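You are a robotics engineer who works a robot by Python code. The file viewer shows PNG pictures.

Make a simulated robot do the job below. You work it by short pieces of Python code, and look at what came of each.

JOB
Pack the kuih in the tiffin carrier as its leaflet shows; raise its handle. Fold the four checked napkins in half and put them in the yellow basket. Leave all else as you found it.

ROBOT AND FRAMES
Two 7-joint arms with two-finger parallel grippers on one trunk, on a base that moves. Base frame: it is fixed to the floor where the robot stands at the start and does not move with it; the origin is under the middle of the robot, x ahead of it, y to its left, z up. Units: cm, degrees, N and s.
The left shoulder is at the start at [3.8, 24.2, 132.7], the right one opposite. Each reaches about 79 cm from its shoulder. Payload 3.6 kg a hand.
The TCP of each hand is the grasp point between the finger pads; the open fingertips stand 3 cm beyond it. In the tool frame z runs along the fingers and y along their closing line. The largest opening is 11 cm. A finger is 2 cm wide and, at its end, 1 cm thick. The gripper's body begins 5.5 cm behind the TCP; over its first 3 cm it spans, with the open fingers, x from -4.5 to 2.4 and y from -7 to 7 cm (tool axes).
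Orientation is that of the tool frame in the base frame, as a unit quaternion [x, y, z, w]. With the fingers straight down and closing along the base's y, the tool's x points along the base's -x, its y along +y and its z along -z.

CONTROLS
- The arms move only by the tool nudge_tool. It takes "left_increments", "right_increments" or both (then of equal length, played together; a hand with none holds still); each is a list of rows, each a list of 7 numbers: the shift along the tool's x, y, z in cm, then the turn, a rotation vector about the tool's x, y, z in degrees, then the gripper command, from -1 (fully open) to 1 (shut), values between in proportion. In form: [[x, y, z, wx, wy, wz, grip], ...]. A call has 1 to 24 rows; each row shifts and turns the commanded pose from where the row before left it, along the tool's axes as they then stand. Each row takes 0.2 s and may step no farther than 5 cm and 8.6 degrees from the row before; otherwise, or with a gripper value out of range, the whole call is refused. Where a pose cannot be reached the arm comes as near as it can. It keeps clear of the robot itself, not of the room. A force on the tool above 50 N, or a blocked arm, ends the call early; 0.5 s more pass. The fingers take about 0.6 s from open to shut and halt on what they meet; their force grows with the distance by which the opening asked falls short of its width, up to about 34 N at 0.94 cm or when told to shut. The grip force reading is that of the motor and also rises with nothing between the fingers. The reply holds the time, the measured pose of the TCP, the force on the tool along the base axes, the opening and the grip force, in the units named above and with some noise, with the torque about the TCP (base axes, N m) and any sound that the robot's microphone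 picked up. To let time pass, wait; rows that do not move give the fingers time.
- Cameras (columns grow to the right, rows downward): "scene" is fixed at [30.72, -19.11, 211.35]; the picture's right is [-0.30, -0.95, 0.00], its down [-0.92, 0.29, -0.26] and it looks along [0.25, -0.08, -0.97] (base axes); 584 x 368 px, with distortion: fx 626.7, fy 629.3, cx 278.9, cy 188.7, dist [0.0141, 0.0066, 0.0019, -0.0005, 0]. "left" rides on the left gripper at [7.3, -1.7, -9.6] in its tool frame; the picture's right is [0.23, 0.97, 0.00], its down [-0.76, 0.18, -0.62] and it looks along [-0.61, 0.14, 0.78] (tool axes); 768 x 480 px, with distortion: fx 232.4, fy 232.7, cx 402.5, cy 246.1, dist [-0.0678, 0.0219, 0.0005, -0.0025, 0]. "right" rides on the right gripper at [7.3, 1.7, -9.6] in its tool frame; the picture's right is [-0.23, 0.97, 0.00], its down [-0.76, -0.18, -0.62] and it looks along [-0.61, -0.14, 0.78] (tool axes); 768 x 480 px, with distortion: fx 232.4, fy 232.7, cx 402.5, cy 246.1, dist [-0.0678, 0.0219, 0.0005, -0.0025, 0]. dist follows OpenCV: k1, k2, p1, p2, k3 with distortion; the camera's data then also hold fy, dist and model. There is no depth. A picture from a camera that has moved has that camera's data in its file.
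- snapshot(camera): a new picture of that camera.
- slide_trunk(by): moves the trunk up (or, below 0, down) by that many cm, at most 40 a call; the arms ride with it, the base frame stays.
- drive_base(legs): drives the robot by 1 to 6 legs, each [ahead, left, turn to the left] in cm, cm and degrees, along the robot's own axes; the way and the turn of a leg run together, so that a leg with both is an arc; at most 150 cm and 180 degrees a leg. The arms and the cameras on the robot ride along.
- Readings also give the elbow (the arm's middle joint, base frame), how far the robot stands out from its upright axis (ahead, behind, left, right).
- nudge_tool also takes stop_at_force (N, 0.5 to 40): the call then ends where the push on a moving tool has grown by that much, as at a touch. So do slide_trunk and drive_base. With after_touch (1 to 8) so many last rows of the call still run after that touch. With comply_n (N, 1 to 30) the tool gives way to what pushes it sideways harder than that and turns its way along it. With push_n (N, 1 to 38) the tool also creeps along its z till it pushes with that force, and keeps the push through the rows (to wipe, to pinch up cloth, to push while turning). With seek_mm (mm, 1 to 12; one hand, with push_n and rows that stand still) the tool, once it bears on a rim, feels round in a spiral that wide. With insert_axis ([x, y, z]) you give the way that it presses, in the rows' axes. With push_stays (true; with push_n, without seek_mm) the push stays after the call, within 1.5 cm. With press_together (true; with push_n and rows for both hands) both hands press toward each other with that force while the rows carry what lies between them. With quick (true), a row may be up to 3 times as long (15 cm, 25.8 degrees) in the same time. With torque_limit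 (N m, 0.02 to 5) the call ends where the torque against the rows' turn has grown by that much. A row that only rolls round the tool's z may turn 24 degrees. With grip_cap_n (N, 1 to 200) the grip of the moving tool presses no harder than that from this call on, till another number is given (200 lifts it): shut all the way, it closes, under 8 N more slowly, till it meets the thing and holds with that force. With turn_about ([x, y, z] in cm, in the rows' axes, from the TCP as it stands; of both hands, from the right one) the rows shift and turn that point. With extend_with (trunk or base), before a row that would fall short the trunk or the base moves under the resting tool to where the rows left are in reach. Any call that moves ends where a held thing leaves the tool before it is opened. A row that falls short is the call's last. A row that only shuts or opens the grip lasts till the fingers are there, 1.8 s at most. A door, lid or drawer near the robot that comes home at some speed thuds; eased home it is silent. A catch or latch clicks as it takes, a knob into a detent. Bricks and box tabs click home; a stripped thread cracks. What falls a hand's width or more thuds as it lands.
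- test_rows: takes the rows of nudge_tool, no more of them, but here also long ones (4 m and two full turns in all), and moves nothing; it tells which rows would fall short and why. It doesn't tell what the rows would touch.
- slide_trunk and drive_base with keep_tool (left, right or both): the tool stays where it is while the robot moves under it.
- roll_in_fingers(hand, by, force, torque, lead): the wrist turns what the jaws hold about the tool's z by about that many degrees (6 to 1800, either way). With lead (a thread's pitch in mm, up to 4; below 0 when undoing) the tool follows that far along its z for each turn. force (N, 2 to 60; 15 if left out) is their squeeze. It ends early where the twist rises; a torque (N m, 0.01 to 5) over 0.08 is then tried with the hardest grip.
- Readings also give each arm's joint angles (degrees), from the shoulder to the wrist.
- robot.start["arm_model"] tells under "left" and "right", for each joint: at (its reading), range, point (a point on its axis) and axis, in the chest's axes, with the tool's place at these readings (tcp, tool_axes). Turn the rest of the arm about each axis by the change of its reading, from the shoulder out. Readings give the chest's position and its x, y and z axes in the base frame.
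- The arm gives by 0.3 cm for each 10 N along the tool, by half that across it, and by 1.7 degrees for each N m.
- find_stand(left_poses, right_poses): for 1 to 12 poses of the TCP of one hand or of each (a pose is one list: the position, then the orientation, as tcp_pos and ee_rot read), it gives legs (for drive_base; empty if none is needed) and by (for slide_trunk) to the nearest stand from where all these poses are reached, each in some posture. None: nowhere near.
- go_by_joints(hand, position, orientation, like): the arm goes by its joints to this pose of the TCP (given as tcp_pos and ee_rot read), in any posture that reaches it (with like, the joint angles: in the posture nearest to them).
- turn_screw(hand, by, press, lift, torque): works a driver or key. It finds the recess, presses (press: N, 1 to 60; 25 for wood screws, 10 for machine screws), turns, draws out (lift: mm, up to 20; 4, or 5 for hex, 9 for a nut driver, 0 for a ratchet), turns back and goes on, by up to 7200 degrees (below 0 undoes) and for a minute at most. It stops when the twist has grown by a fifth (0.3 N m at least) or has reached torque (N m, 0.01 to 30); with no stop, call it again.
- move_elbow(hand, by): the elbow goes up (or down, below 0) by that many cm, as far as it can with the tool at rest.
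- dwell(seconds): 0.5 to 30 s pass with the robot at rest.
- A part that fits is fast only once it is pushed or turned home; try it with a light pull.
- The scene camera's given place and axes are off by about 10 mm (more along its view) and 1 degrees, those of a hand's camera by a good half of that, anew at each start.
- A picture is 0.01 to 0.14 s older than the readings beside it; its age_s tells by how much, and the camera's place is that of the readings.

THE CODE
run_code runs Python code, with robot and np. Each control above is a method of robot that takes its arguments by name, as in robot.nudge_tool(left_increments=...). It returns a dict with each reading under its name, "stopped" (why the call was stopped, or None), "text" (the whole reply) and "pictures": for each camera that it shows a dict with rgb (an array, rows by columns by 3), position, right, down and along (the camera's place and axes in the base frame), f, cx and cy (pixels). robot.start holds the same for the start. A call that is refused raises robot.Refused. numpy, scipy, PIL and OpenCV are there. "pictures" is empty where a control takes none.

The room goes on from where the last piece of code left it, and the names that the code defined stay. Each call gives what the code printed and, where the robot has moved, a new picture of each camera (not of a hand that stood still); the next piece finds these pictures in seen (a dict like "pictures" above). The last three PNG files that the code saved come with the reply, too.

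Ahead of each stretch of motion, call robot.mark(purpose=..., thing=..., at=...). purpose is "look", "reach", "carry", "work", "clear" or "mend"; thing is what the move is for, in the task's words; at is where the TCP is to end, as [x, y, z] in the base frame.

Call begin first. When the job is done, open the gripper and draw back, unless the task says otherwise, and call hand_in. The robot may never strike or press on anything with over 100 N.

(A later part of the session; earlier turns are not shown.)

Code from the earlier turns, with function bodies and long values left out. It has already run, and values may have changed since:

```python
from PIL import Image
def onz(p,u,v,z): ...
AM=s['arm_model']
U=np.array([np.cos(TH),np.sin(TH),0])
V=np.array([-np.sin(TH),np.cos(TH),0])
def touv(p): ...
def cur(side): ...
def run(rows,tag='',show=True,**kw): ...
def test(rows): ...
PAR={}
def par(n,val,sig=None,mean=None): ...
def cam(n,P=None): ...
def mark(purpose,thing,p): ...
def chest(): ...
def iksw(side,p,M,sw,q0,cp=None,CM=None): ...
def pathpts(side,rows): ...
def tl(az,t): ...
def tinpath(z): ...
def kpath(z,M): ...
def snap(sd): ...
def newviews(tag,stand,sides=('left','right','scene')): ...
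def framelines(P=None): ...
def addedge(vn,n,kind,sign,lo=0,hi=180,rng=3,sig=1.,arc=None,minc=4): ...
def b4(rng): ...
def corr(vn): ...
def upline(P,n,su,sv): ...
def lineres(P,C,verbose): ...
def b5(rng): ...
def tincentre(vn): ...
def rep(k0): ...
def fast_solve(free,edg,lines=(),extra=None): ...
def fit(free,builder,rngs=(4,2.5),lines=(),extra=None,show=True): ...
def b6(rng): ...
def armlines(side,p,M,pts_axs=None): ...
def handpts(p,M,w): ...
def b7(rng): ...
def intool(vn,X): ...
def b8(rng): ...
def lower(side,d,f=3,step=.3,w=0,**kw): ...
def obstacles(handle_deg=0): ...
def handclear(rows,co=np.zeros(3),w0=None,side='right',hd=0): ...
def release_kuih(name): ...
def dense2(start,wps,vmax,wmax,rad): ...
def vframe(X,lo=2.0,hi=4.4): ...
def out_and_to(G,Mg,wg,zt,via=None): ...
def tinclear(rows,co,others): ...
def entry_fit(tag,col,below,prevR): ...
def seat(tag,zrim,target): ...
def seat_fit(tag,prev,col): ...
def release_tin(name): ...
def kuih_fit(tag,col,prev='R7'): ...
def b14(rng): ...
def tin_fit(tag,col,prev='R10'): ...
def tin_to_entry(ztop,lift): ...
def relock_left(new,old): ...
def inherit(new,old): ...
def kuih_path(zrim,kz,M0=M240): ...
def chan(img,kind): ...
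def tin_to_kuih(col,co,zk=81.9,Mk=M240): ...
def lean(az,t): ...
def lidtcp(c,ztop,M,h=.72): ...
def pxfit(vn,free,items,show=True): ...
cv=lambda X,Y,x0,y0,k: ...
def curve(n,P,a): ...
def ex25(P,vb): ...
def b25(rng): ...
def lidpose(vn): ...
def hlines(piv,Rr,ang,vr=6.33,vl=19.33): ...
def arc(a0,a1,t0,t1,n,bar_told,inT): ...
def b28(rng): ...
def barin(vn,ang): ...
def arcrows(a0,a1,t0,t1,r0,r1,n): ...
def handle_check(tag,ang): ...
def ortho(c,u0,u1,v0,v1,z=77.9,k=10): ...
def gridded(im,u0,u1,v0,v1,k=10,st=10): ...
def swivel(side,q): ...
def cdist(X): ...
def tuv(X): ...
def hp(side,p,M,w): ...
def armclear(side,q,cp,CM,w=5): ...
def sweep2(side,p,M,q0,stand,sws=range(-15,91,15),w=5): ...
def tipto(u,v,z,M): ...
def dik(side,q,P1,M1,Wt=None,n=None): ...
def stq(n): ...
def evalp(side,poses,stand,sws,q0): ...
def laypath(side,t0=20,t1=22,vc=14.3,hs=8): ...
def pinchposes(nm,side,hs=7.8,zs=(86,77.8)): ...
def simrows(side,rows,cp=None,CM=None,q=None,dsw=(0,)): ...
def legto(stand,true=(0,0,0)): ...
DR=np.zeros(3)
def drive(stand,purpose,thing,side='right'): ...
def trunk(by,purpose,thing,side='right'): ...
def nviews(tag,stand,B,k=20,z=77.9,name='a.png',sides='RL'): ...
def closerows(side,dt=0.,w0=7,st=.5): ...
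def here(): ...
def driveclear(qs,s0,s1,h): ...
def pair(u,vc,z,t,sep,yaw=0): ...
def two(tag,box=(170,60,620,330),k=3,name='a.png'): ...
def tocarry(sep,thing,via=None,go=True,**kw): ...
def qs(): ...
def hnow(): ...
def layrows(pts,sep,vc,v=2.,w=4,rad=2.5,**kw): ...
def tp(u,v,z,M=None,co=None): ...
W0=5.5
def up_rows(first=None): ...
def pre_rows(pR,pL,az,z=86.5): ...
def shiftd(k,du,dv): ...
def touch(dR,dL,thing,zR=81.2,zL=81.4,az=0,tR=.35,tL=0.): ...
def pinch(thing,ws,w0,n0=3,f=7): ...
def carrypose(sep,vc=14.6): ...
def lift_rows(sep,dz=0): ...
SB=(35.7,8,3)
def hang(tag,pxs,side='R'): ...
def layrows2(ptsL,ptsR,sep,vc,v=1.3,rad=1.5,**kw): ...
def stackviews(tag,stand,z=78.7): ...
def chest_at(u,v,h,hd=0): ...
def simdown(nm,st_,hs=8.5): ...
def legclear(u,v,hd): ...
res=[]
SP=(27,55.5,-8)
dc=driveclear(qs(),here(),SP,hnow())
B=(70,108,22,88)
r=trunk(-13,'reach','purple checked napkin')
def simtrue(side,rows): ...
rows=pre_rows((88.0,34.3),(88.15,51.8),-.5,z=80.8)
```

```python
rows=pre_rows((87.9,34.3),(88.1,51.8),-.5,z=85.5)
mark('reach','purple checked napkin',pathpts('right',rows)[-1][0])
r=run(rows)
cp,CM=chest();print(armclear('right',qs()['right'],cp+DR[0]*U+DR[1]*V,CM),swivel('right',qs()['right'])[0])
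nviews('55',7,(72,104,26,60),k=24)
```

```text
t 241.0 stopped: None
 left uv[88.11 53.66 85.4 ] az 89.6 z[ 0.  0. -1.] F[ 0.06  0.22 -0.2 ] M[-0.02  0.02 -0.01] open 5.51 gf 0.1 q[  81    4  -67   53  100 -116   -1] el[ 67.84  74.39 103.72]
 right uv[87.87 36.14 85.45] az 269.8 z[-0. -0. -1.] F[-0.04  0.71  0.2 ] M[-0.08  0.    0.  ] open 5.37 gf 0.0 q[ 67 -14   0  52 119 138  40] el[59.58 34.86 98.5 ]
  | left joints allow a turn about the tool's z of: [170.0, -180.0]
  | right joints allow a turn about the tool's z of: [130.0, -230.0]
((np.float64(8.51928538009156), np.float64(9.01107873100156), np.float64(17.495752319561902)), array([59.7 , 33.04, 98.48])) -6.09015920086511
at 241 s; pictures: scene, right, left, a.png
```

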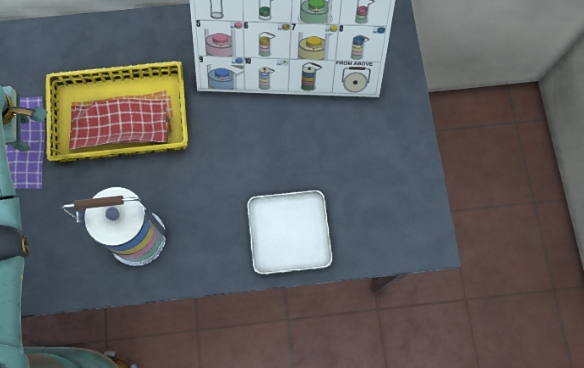

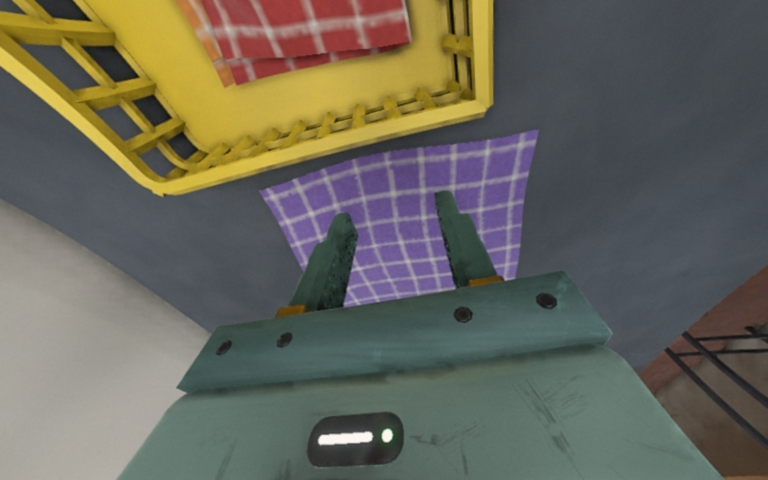

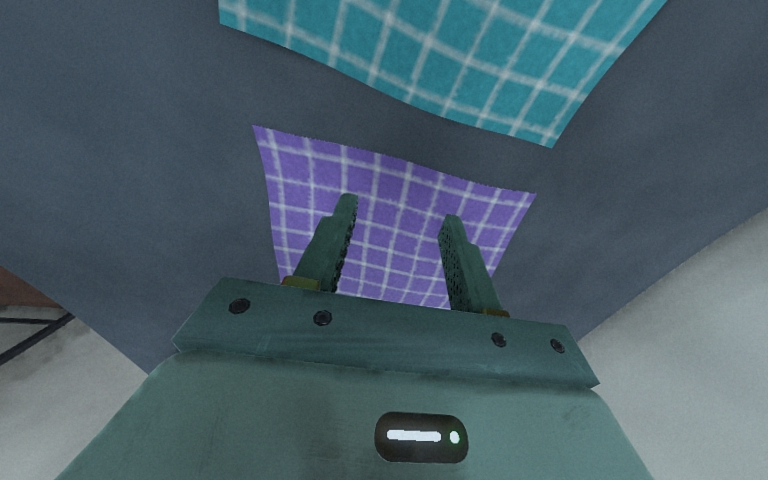

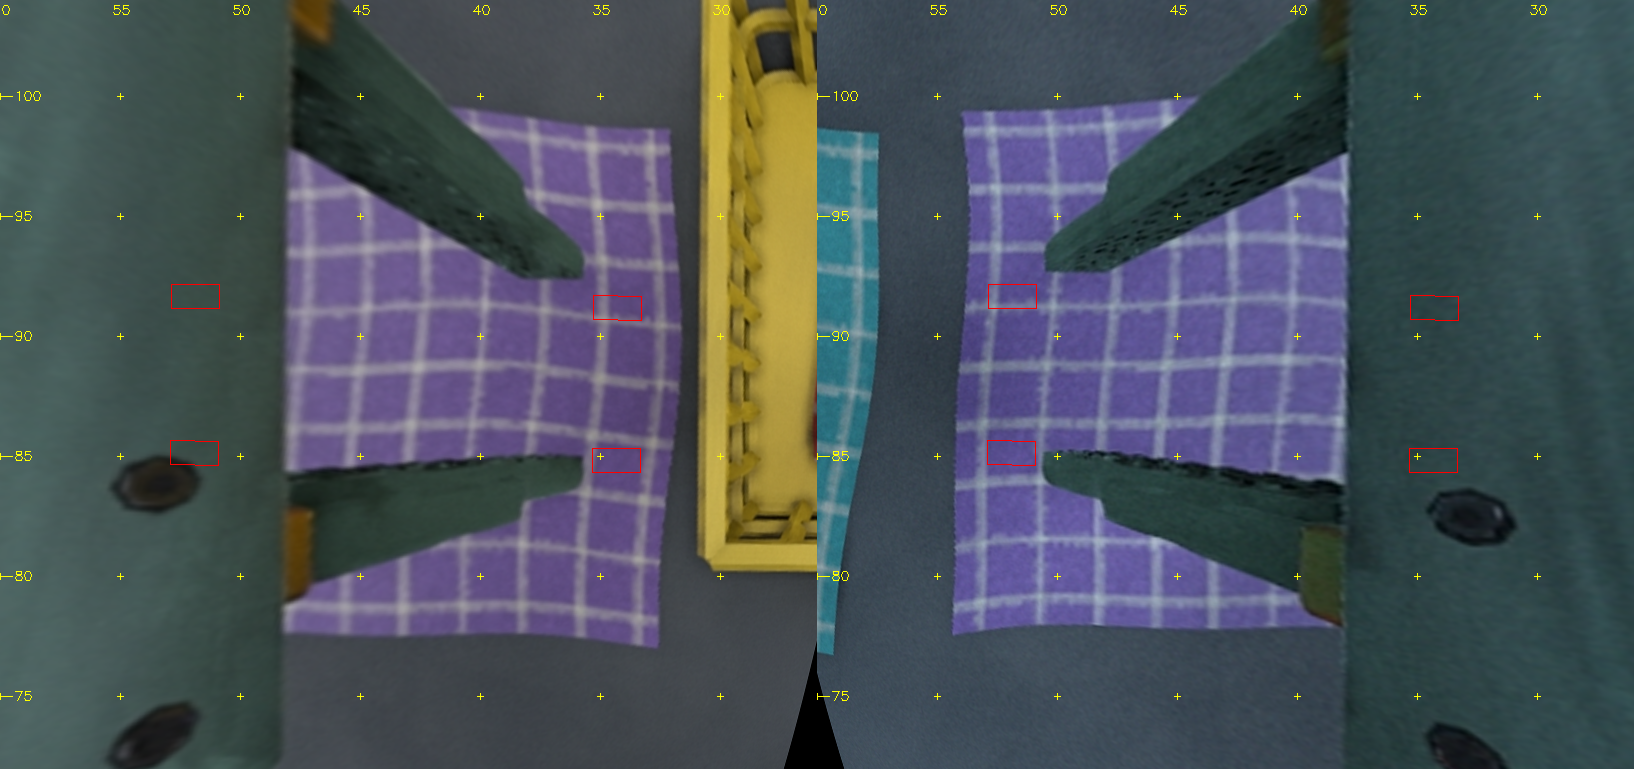

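```python
r=touch((0,-.5),(.2,0),'purple checked napkin',az=-.8)
if not r['stopped']: r=pinch('purple checked napkin',[4.8,4.0,3.2,2.4,1.6,0],W0,n0=4)
nviews('56',7,(72,104,26,60),k=24,z=77.95,name='b.png');two('56',(190,100,600,290),3)
```

```text
t 242.5 stopped: None
 left uv[88.24 53.69 81.38] az 89.0 z[-0.  0. -1.] F[0.2  0.04 0.  ] M[-0.01  0.03  0.  ] open 5.51 gf 0.0 q[  78    3  -67   48   94 -109   -7] el[ 67.18  73.53 102.09]
 right uv[87.79 35.69 81.15] az 269.3 z[-0.  0. -1.] F[0.57 0.21 0.6 ] M[-0.01  0.07  0.  ] open 5.37 gf 0.0 q[ 64 -16   5  48 122 126  46] el[58.99 35.21 97.6 ]
  | left joints allow a turn about the tool's z of: [160.0, -180.0]
  | right joints allow a turn about the tool's z of: [130.0, -230.0]
t 245.2 stopped: None
 left uv[88.28 53.64 81.23] az 89.3 z[ 0. -0. -1.] F[-0.45 -1.31  6.9 ] M[-0.03 -0.04  0.  ] open 0.2 gf 32.9 q[  78    2  -67   48   94 -108   -8] el[ 67.14  73.33 102.09]
 right uv[87.82 35.72 80.92] az 269.2 z[-0.  0. -1.] F[1.69 1.76 6.5 ] M[-0.01 -0.05 -0.01] open 0.2 gf 30.6 q[ 65 -16   6  47 122 125  46] el[58.97 35.33 97.62]
  | left joints allow a turn about the tool's z of: [160.0, -180.0]
  | right joints allow a turn about the tool's z of: [130.0, -230.0]
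at 245 s; pictures: scene, right, left, b.png, a.png
```

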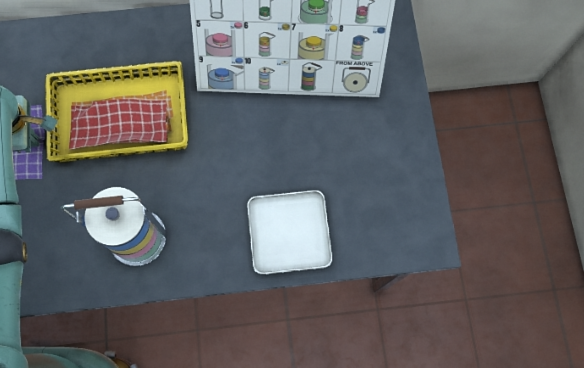

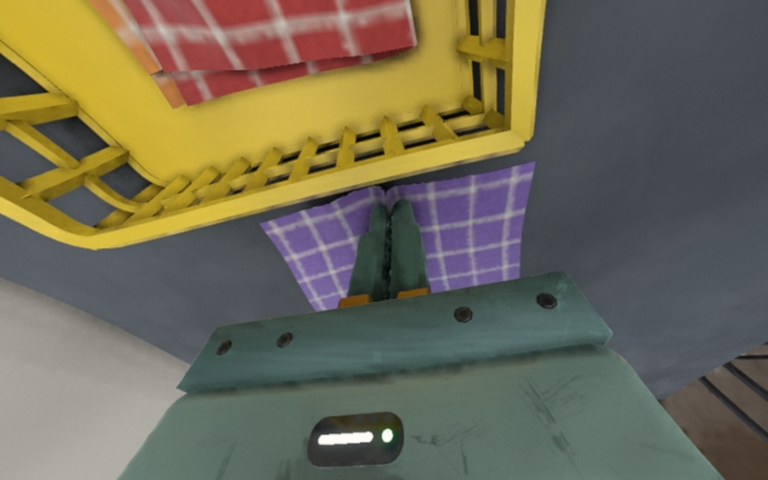

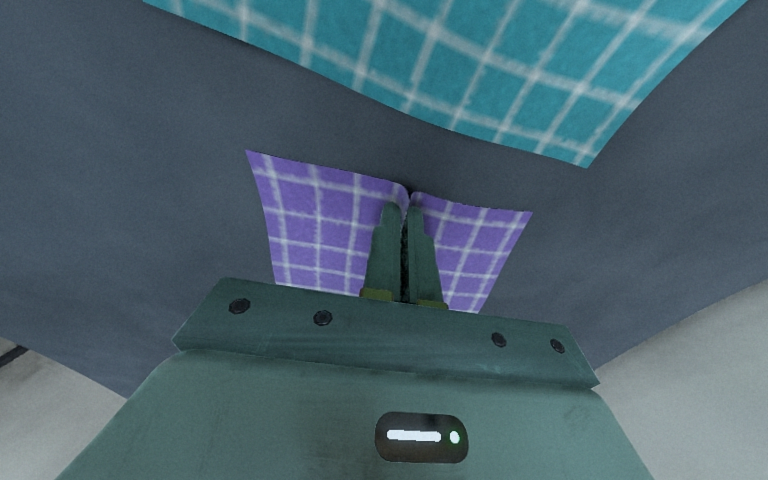

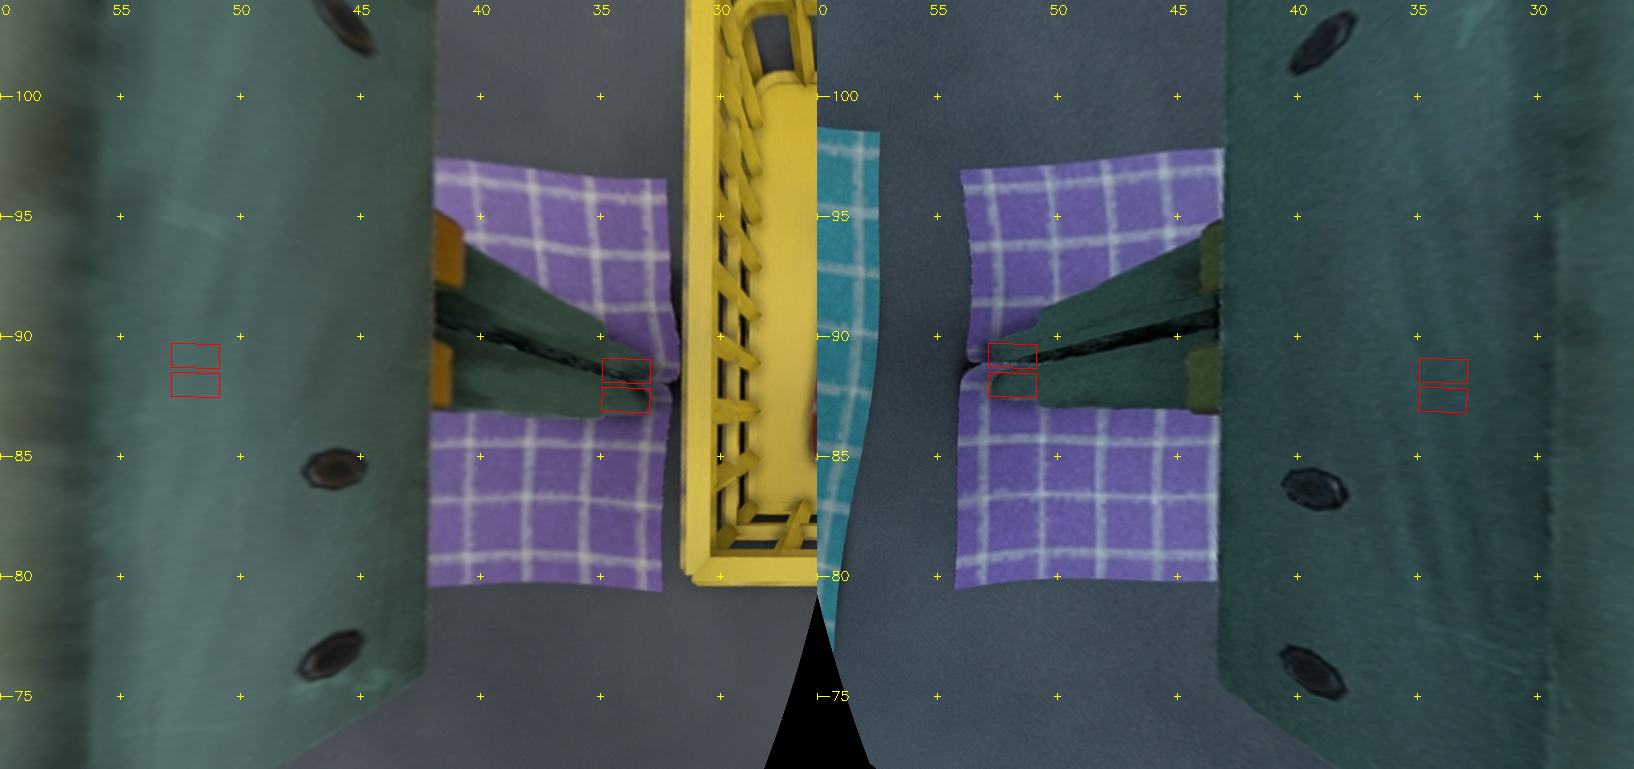

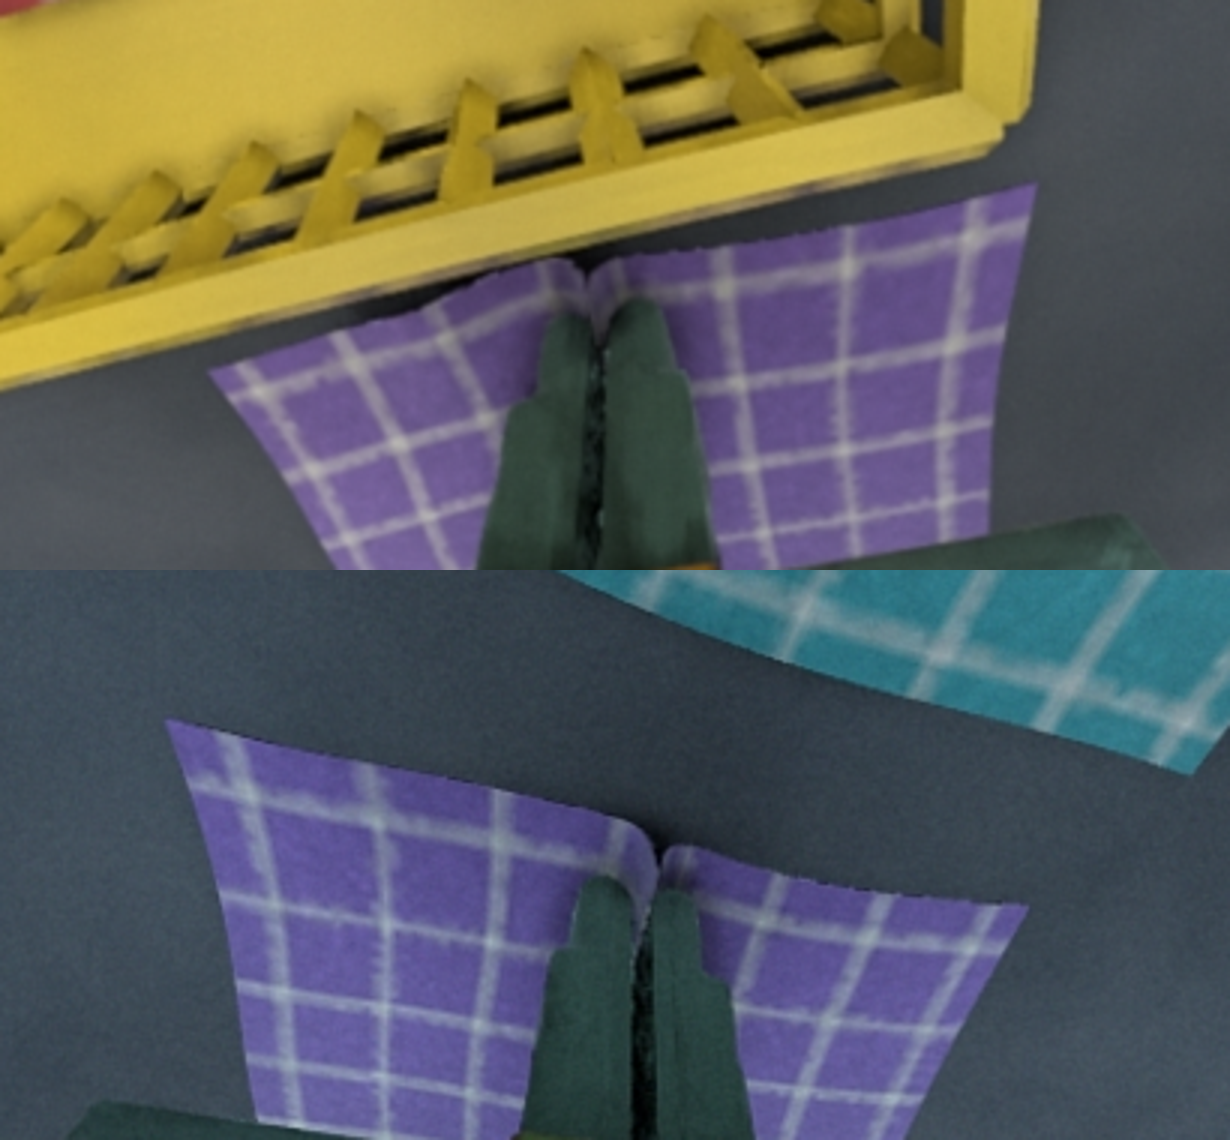

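```python
sep=np.linalg.norm(cur('left')[0]-cur('right')[0])-.1;print(sep)
rows=lift_rows(sep,dz=-13);test(rows);simtrue('right',rows)
mark('work','purple checked napkin (fold in half)',pathpts('right',rows)[-1][0])
r=run(rows)
if not r['stopped']: r=trunk(13,'carry','purple checked napkin')
print(driveclear(qs(),here(),SB,hnow()),hnow(),np.linalg.norm(cur('left')[0]-cur('right')[0]))
newviews('57',7);two('57',(300,100,500,300),4)
```

```text
17.82877854177467
11 rows: every row is in reach
right [(9.1, -12), (9.1, -12), (8.9, -10), (8.7, -9), (8.4, -6), (7.9, -4), (7.7, 0), (7.9, 3), (8.3, 5), (8.8, 7), (9.4, 9), (9.7, 9)] q end [ 78. -17. -12.  69. 103. 163.  39.] elbow [ 61.7  34.6 104. ]
t 248.0 stopped: None
 left uv[ 92.46  59.22 104.48] az 79.3 z[ 0.33 -0.06 -0.94] F[-0.08 -0.12 -0.6 ] M[-0.02 -0.    0.  ] open 0.2 gf 33.1 q[  94   17  -59   73  104 -126   -3] el[ 69.45  81.24 111.  ]
 right uv[ 89.21  41.59 104.46] az 259.6 z[ 0.33 -0.06 -0.94] F[0.67 0.23 0.  ] M[-0.    0.12  0.01] open 0.2 gf 31.1 q[ 78 -14 -16  69 108 164  41] el[ 61.95  35.19 103.99]
  | left joints allow a turn about the tool's z of: [170.0, -180.0]
  | right joints allow a turn about the tool's z of: [130.0, -250.0]
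t 250.3 stopped: None
 left uv[ 92.51  59.18 117.32] az 79.4 z[ 0.34 -0.06 -0.94] F[ 0.25 -0.26 -0.2 ] M[0.02 0.02 0.01] open 0.2 gf 33.0 q[  90   11  -60   57   97 -117  -16] el[ 65.77  78.68 125.6 ]
 right uv[ 89.29  41.6  117.27] az 259.7 z[ 0.34 -0.06 -0.94] F[ 0.43 -0.12  0.4 ] M[0.04 0.1  0.02] open 0.2 gf 30.7 q[ 77 -23   4  53 110 136  53] el[ 57.93  39.49 120.59]
chest [  3.26  -0.44 126.65] pitch 4.985291212931364 [69.0, 33.0, 36.0, 31.0]
{'left': (18.3, 1.0, array([18.3, 20.6, 31. ]), array([ 70.,  38., 126.])), 'right': (6.2, 0.47, array([ 6.2,  6.9, 25.8]), array([ 63.,  19., 121.]))} -6.049999999999983 17.87153602799714
at 251 s; pictures: scene, right, left, a.png
```

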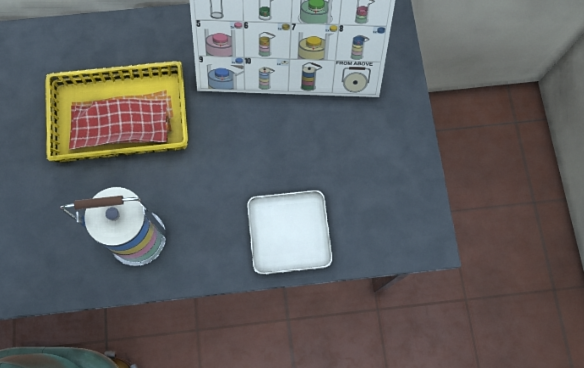

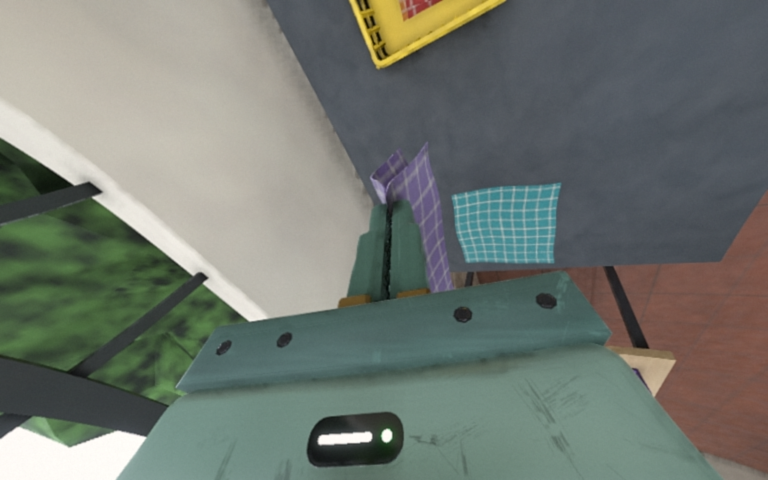

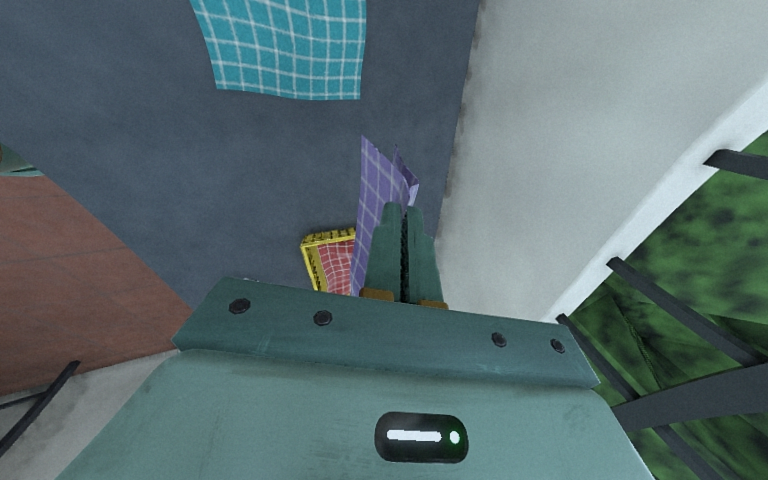

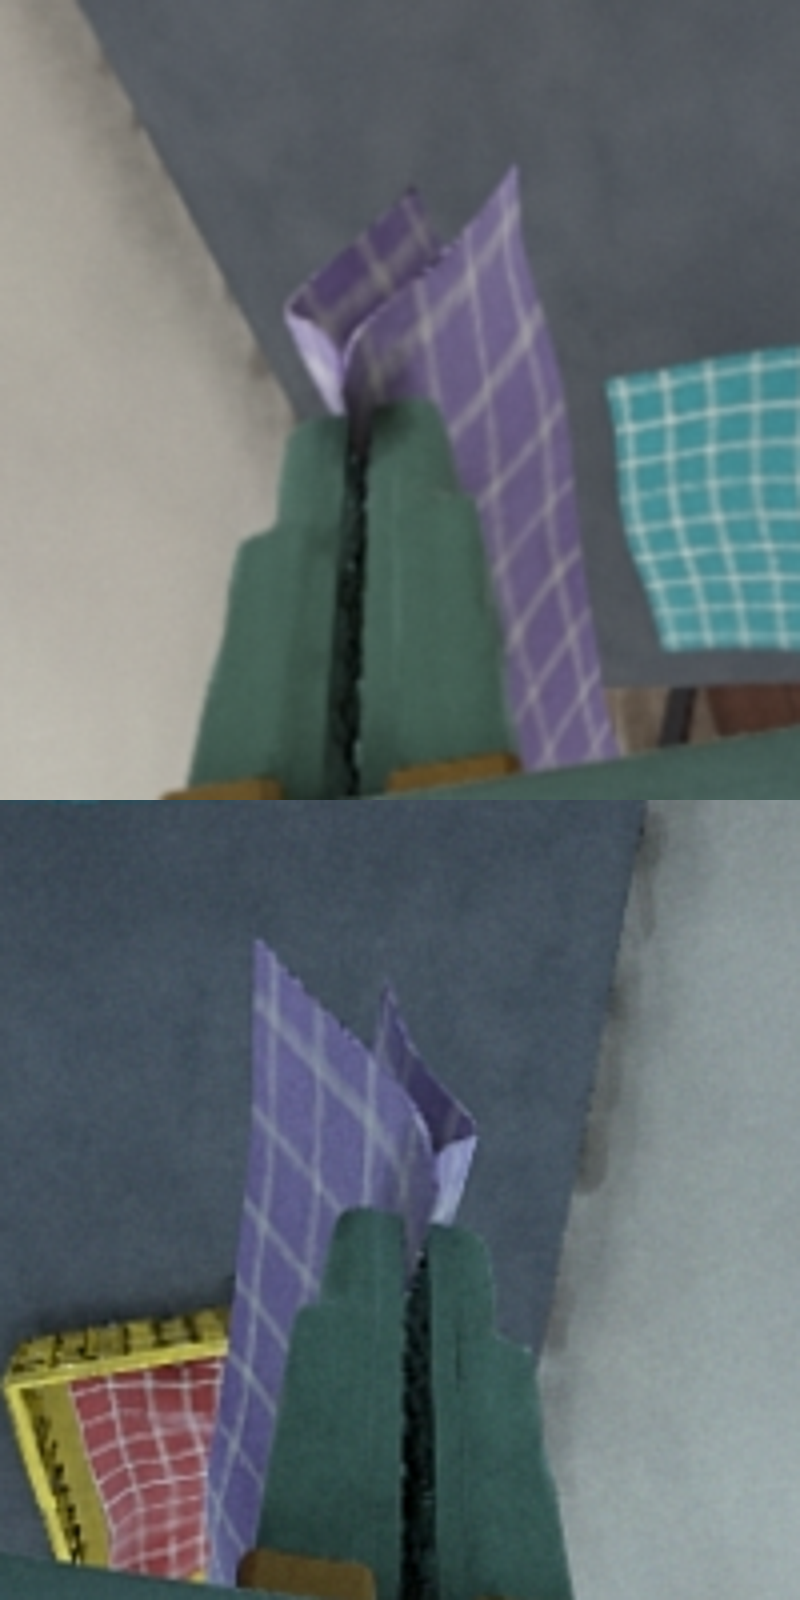

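```python
r=drive((35.5,8,3),'carry','purple checked napkin')
par('d8',PAR['d7'],[1,1,1]);newviews('58',8)
B=(70,112,-12,42)
Image.fromarray(np.hstack([gridded(ortho(cam(n),*B,z=82.5,k=14),*B,k=14) for n in('R58','L58')])).save('a.png')
print(touv(corr('R58')),touv(corr('L58')),here())
hang('58',dict(near=(428,142),far=(403,147)));hang('58',dict(near=(364,135),far=(397,147)),'L')
```

```text
leg [10.9, -45.5, 10.6]
t 254.4 stopped: None
 left uv[ 99.92  23.59 117.43] az 89.5 z[ 0.34 -0.   -0.94] F[ 0.1   0.02 -0.2 ] M[-0.01  0.02 -0.03] open 0.2 gf 32.9 q[  90   11  -60   58   97 -118  -16] el[ 70.25  38.06 125.59]
 right uv[ 99.87   5.69 117.42] az 269.6 z[ 0.34 -0.   -0.94] F[0.71 0.55 0.3 ] M[-0.04  0.14 -0.03] open 0.2 gf 31.4 q[ 78 -23   4  53 110 136  53] el[ 69.5   -1.94 120.7 ]
base [35.58  8.2   0.  ] 2.8999999999999986
[ 0.09 -1.83  0.  ] [ 0.24 -1.79 -0.15] [35.68  6.4   2.8 ]
near [array([-0.94, -2.1 , -7.  ]), array([-0.64, -1.81, -8.  ]), array([-0.35, -1.52, -9.  ])]
far [array([ 1.21, -1.98, -7.  ]), array([ 1.62, -1.68, -8.  ]), array([ 2.03, -1.38, -9.  ])]
near [array([-1.1 ,  2.84, -7.  ]), array([-0.84,  2.58, -8.  ]), array([-0.59,  2.32, -9.  ])]
far [array([ 1.75,  2.23, -7.  ]), array([ 2.16,  1.93, -8.  ]), array([ 2.57,  1.64, -9.  ])]
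at 255 s; pictures: scene, right, left, a.png
```

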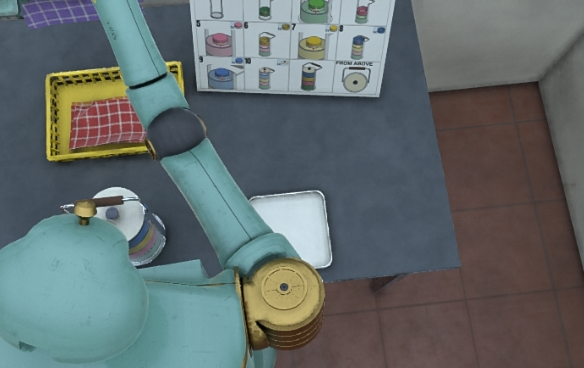

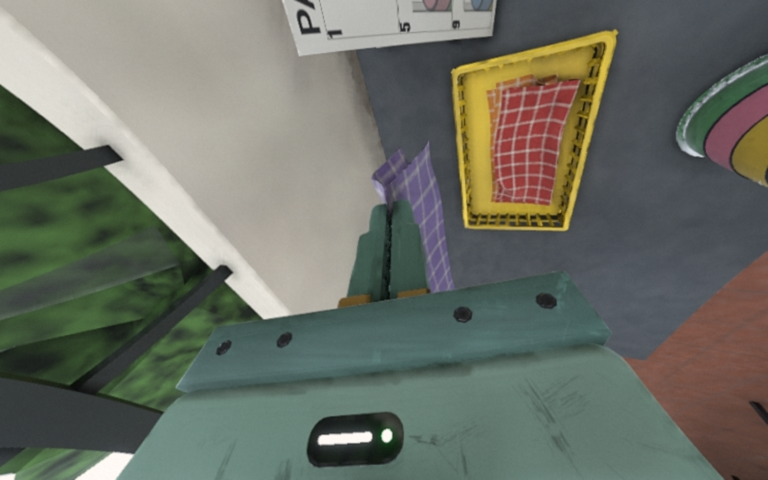

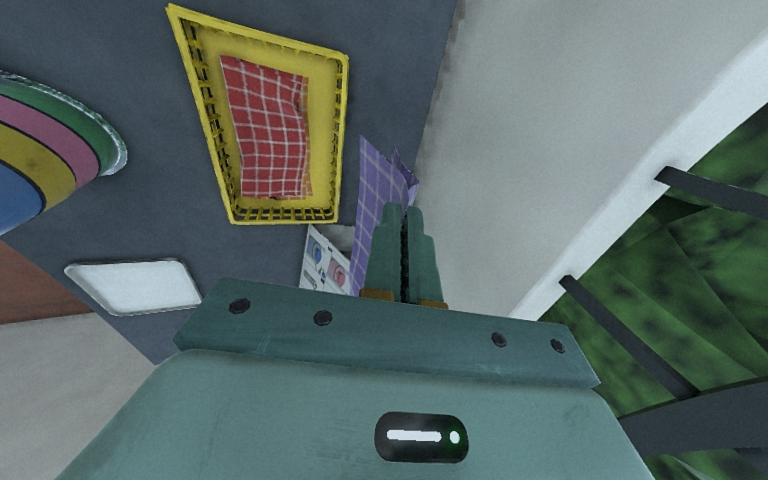

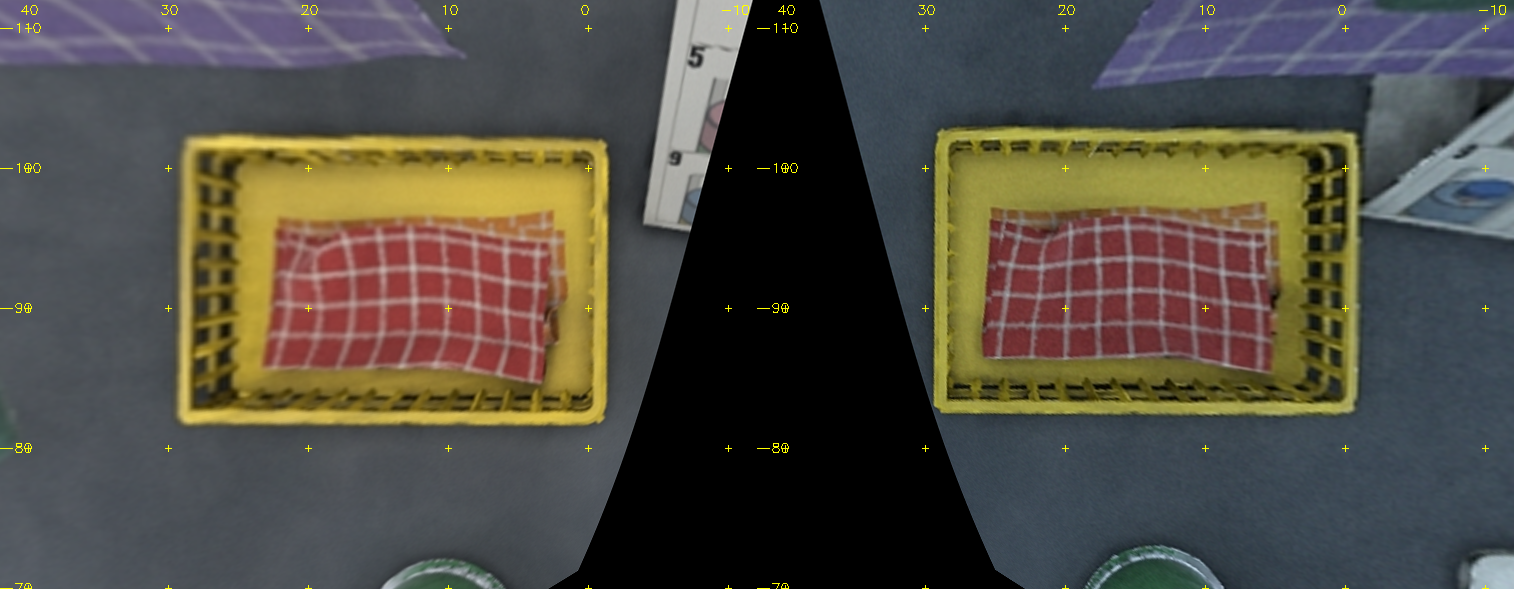

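```python
shiftd('d8',-.3,.7);DR[:]=[-.22,-1.1,-0.1]
rows=layrows([(98.8,97,20,0),(98.8,88.5,21,0),(96.6,86.6,21,0),(94.4,85,21,0)],sep,14.7,v=lambda X:np.interp(X[:,2],[92,99],[1.2,3.6]),rad=1.5)
test(rows);simtrue('right',rows)
mark('carry','purple checked napkin',pathpts('right',rows)[-1][0])
r=run(rows)
cp,CM=chest();print(armclear('right',qs()['right'],cp+DR[0]*U+DR[1]*V,CM),swivel('right',qs()['right'])[0])
newviews('59',8);two('59',(260,90,520,290),4)
```

```text
16 rows: every row is in reach
right [(10.3, -9), (9.2, -10), (7.3, -12), (5.4, -14), (4.0, -16), (3.0, -18), (2.6, -19), (2.6, -21), (2.8, -22), (2.9, -22), (3.0, -23), (2.7, -24), (2.3, -24), (1.9, -25), (1.6, -26), (1.3, -26), (1.1, -27)] q end [ 38. -28.   5.  63. 123.  90.  75.] elbow [ 58.4  -1.2 105. ]
t 258.8 stopped: None
 left uv[93.52 24.64 87.8 ] az 89.8 z[ 0.35 -0.   -0.94] F[0.2  0.04 0.  ] M[ 0.    0.03 -0.03] open 0.2 gf 32.5 q[ 59  20 -68  71  65 -84 -21] el[ 63.93  42.13 109.49]
 right uv[93.55  6.88 87.84] az 270.1 z[ 0.36 -0.   -0.93] F[0.49 0.1  0.  ] M[ 0.    0.08 -0.01] open 0.2 gf 31.4 q[ 39 -15 -17  63 139  97  86] el[ 60.66  -5.64 103.4 ]
  | left joints allow a turn about the tool's z of: [160.0, -230.0]
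  | right joints allow a turn about the tool's z of: [10.0, -270.0]
((np.float64(7.706518413031234), np.float64(5.291301753030629), np.float64(13.621224271389265)), array([ 60.42,  -6.65, 103.4 ])) -0.1006924861505961
at 259 s; pictures: scene, right, left, a.png
```

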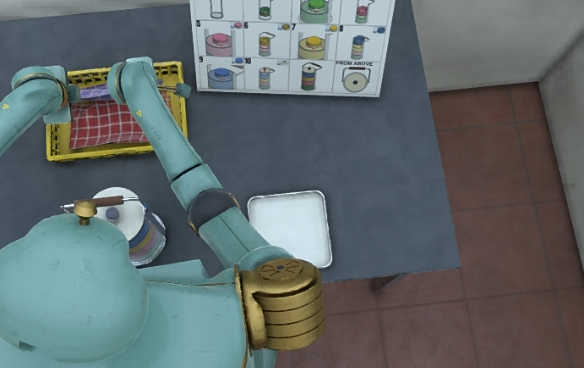

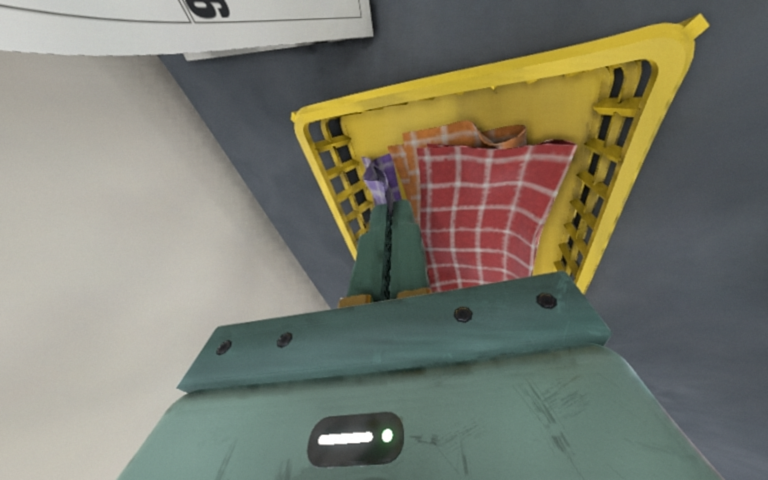

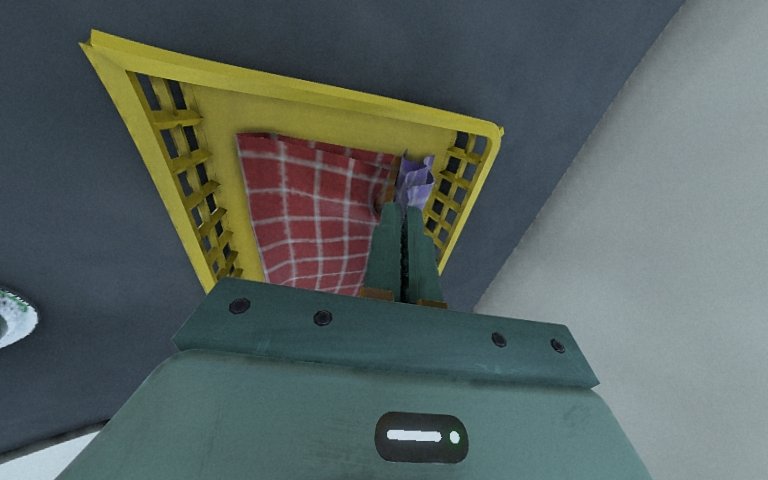

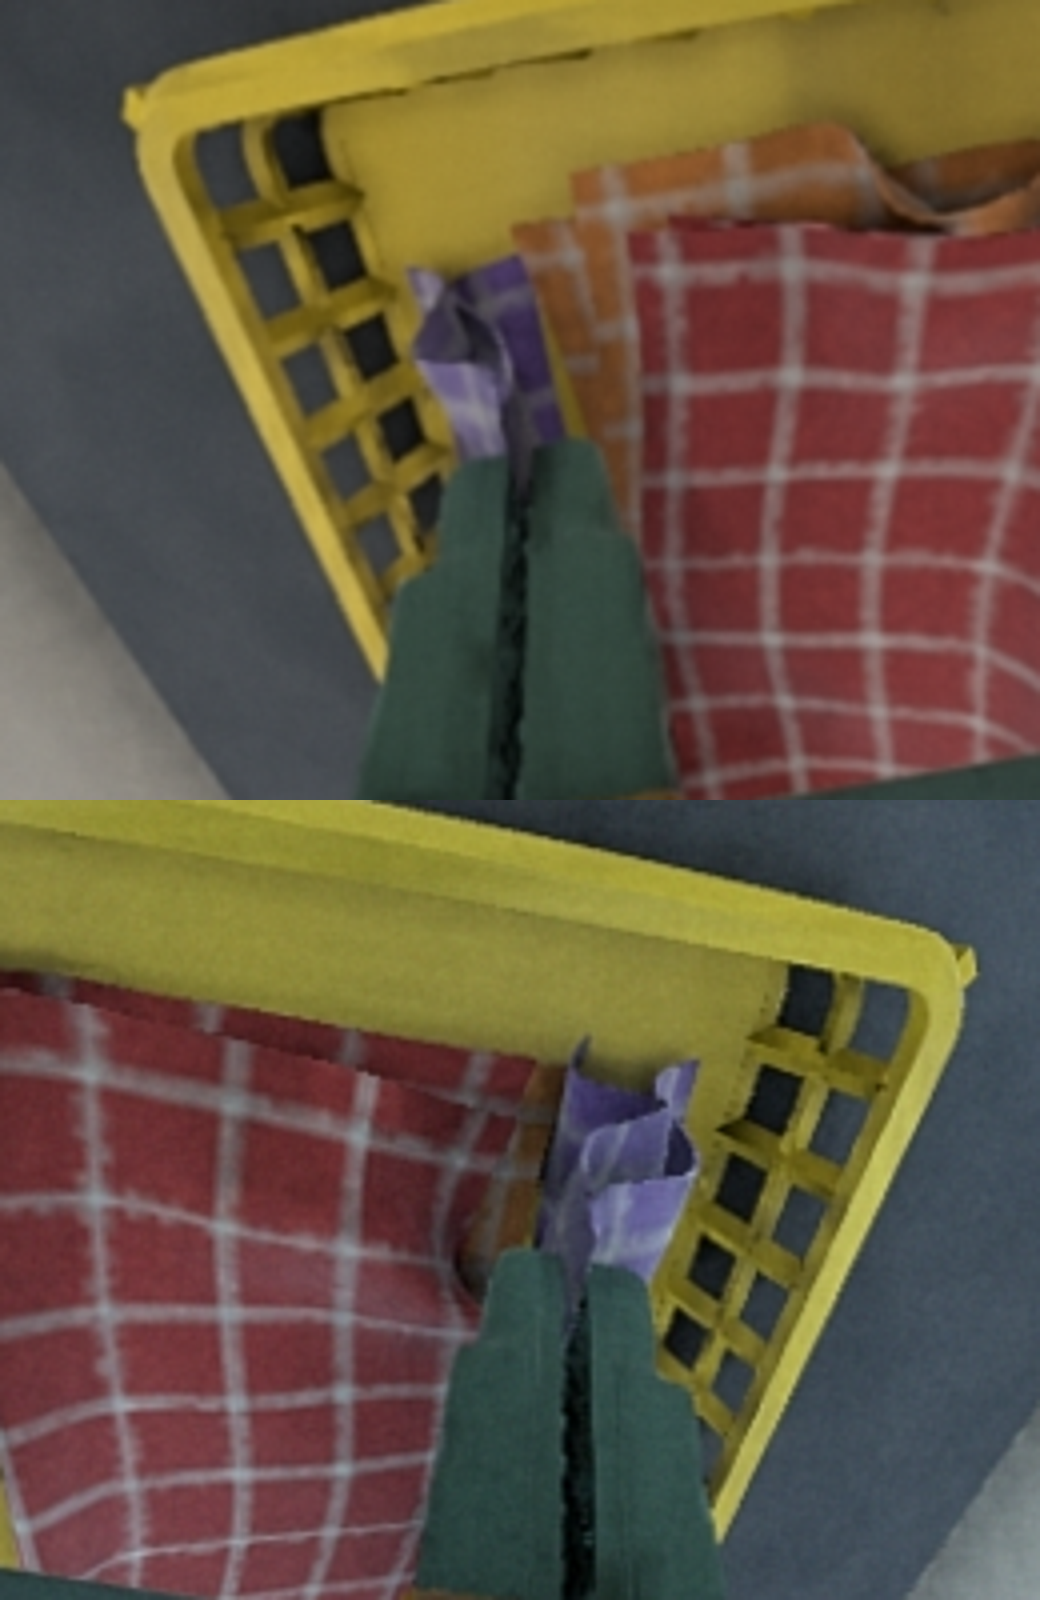

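```python
print('near hem',touv(onz(cam('R59'),391,154,78.4)),touv(onz(cam('L59'),407,149,78.4)))
rows=layrows([(93.6,86.9,21,0)],sep,14.7,v=.8)
mark('mend','purple checked napkin (free its hem)',pathpts('right',rows)[-1][0])
r=run(rows)
newviews('60',8);two('60',(300,110,470,250),6)
```

```text
near hem [96.8   4.14 78.4 ] [97.01 25.9  78.4 ]
t 260.2 stopped: None
 left uv[92.79 24.73 89.71] az 90.1 z[ 0.36 -0.   -0.93] F[-0.12  0.08 -0.3 ] M[-0.01 -0.01 -0.04] open 0.2 gf 32.6 q[ 59  22 -68  76  67 -88 -17] el[ 63.82  43.31 109.9 ]
 right uv[92.71  6.86 89.61] az 270.3 z[ 0.36 -0.   -0.93] F[0.53 0.41 0.6 ] M[-0.02  0.13 -0.03] open 0.2 gf 31.4 q[ 38 -15 -19  68 137 103  83] el[ 60.2   -5.82 102.99]
  | left joints allow a turn about the tool's z of: [160.0, -230.0]
  | right joints allow a turn about the tool's z of: [10.0, -270.0]
at 260 s; pictures: scene, right, left, a.png
```

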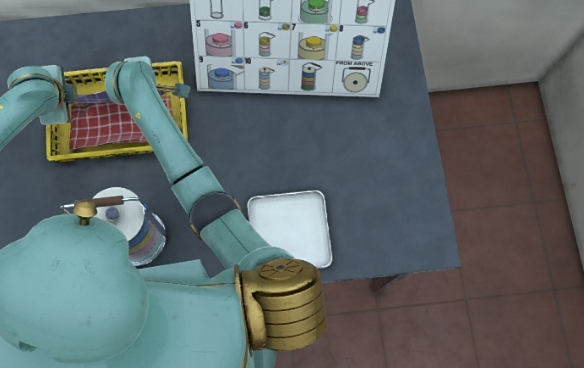

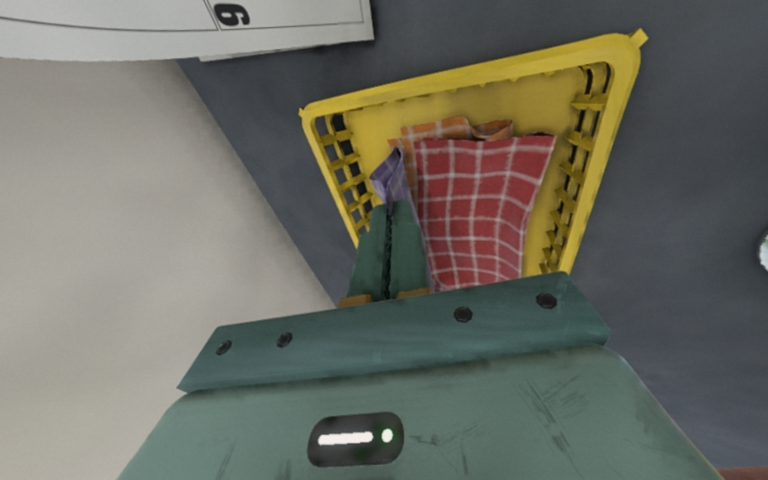

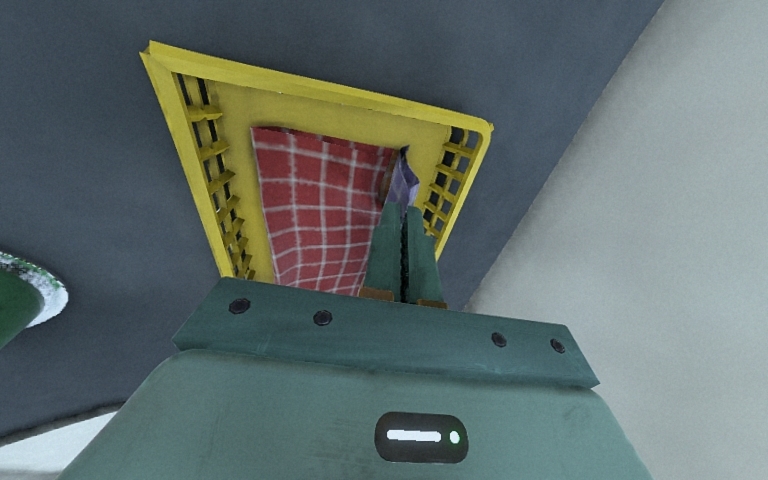

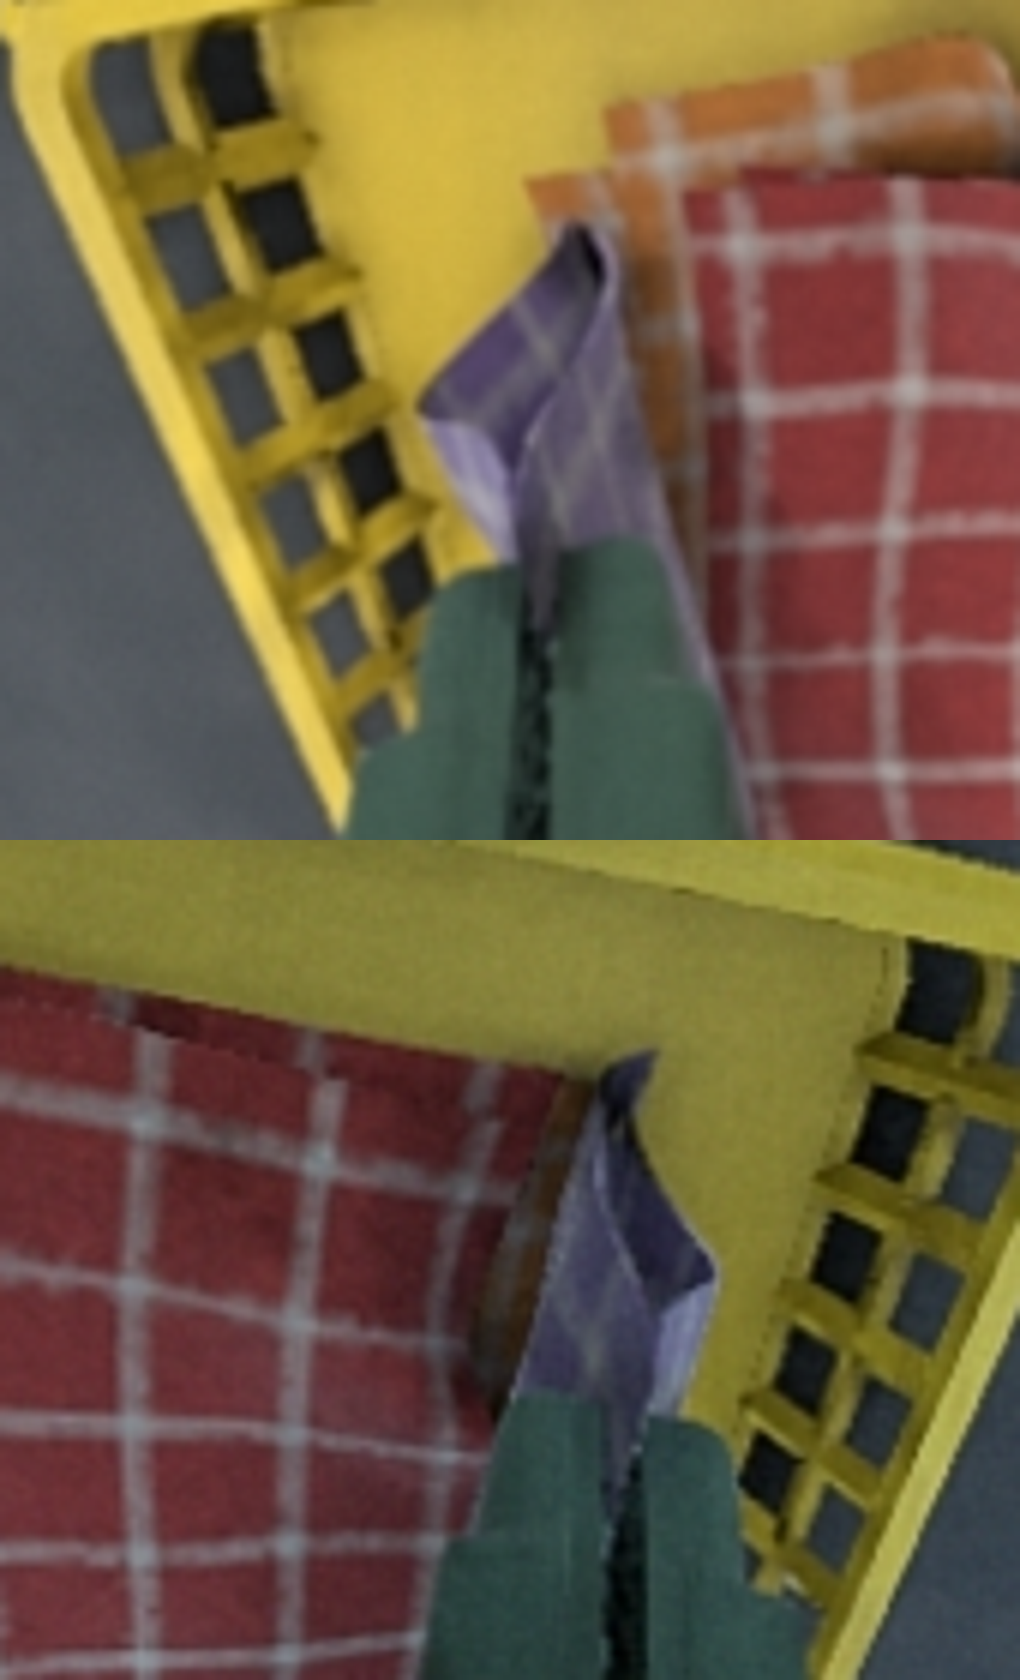

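```python
rows=layrows([(91.6,85.6,20,0),(88.9,82.6,17,0),(87.5,80.7,15,0)],sep,14.7,v=1.2,rad=1.5)
simtrue('right',rows)
mark('carry','purple checked napkin',pathpts('right',rows)[-1][0])
r=run(rows)
newviews('61',8);two('61',(260,110,520,290),4)
```

```text
right [(5.2, 1), (5.1, 1), (4.8, 0), (4.6, 0), (4.4, 0), (4.2, -1), (3.9, -1), (3.7, -2), (3.5, -2), (3.5, -2)] q end [ 29. -14. -20.  72. 137. 104.  84.] elbow [ 56.   -7.3 100.2]
t 262.6 stopped: None
 left uv[86.89 24.76 83.55] az 90.0 z[ 0.26 -0.   -0.97] F[ 0.27  0.16 -0.2 ] M[-0.02  0.02 -0.03] open 0.2 gf 33.1 q[ 52  24 -70  80  66 -87 -14] el[ 61.19  44.22 107.2 ]
 right uv[86.9   6.95 83.65] az 269.6 z[ 0.26  0.01 -0.97] F[0.2  0.55 0.4 ] M[-0.04  0.05 -0.03] open 0.2 gf 31.4 q[ 30 -12 -23  72 140 104  86] el[ 56.67  -7.12 100.21]
  | left joints allow a turn about the tool's z of: [160.0, -220.0]
  | right joints allow a turn about the tool's z of: [0.0, -270.0]
at 263 s; pictures: scene, right, left, a.png
```

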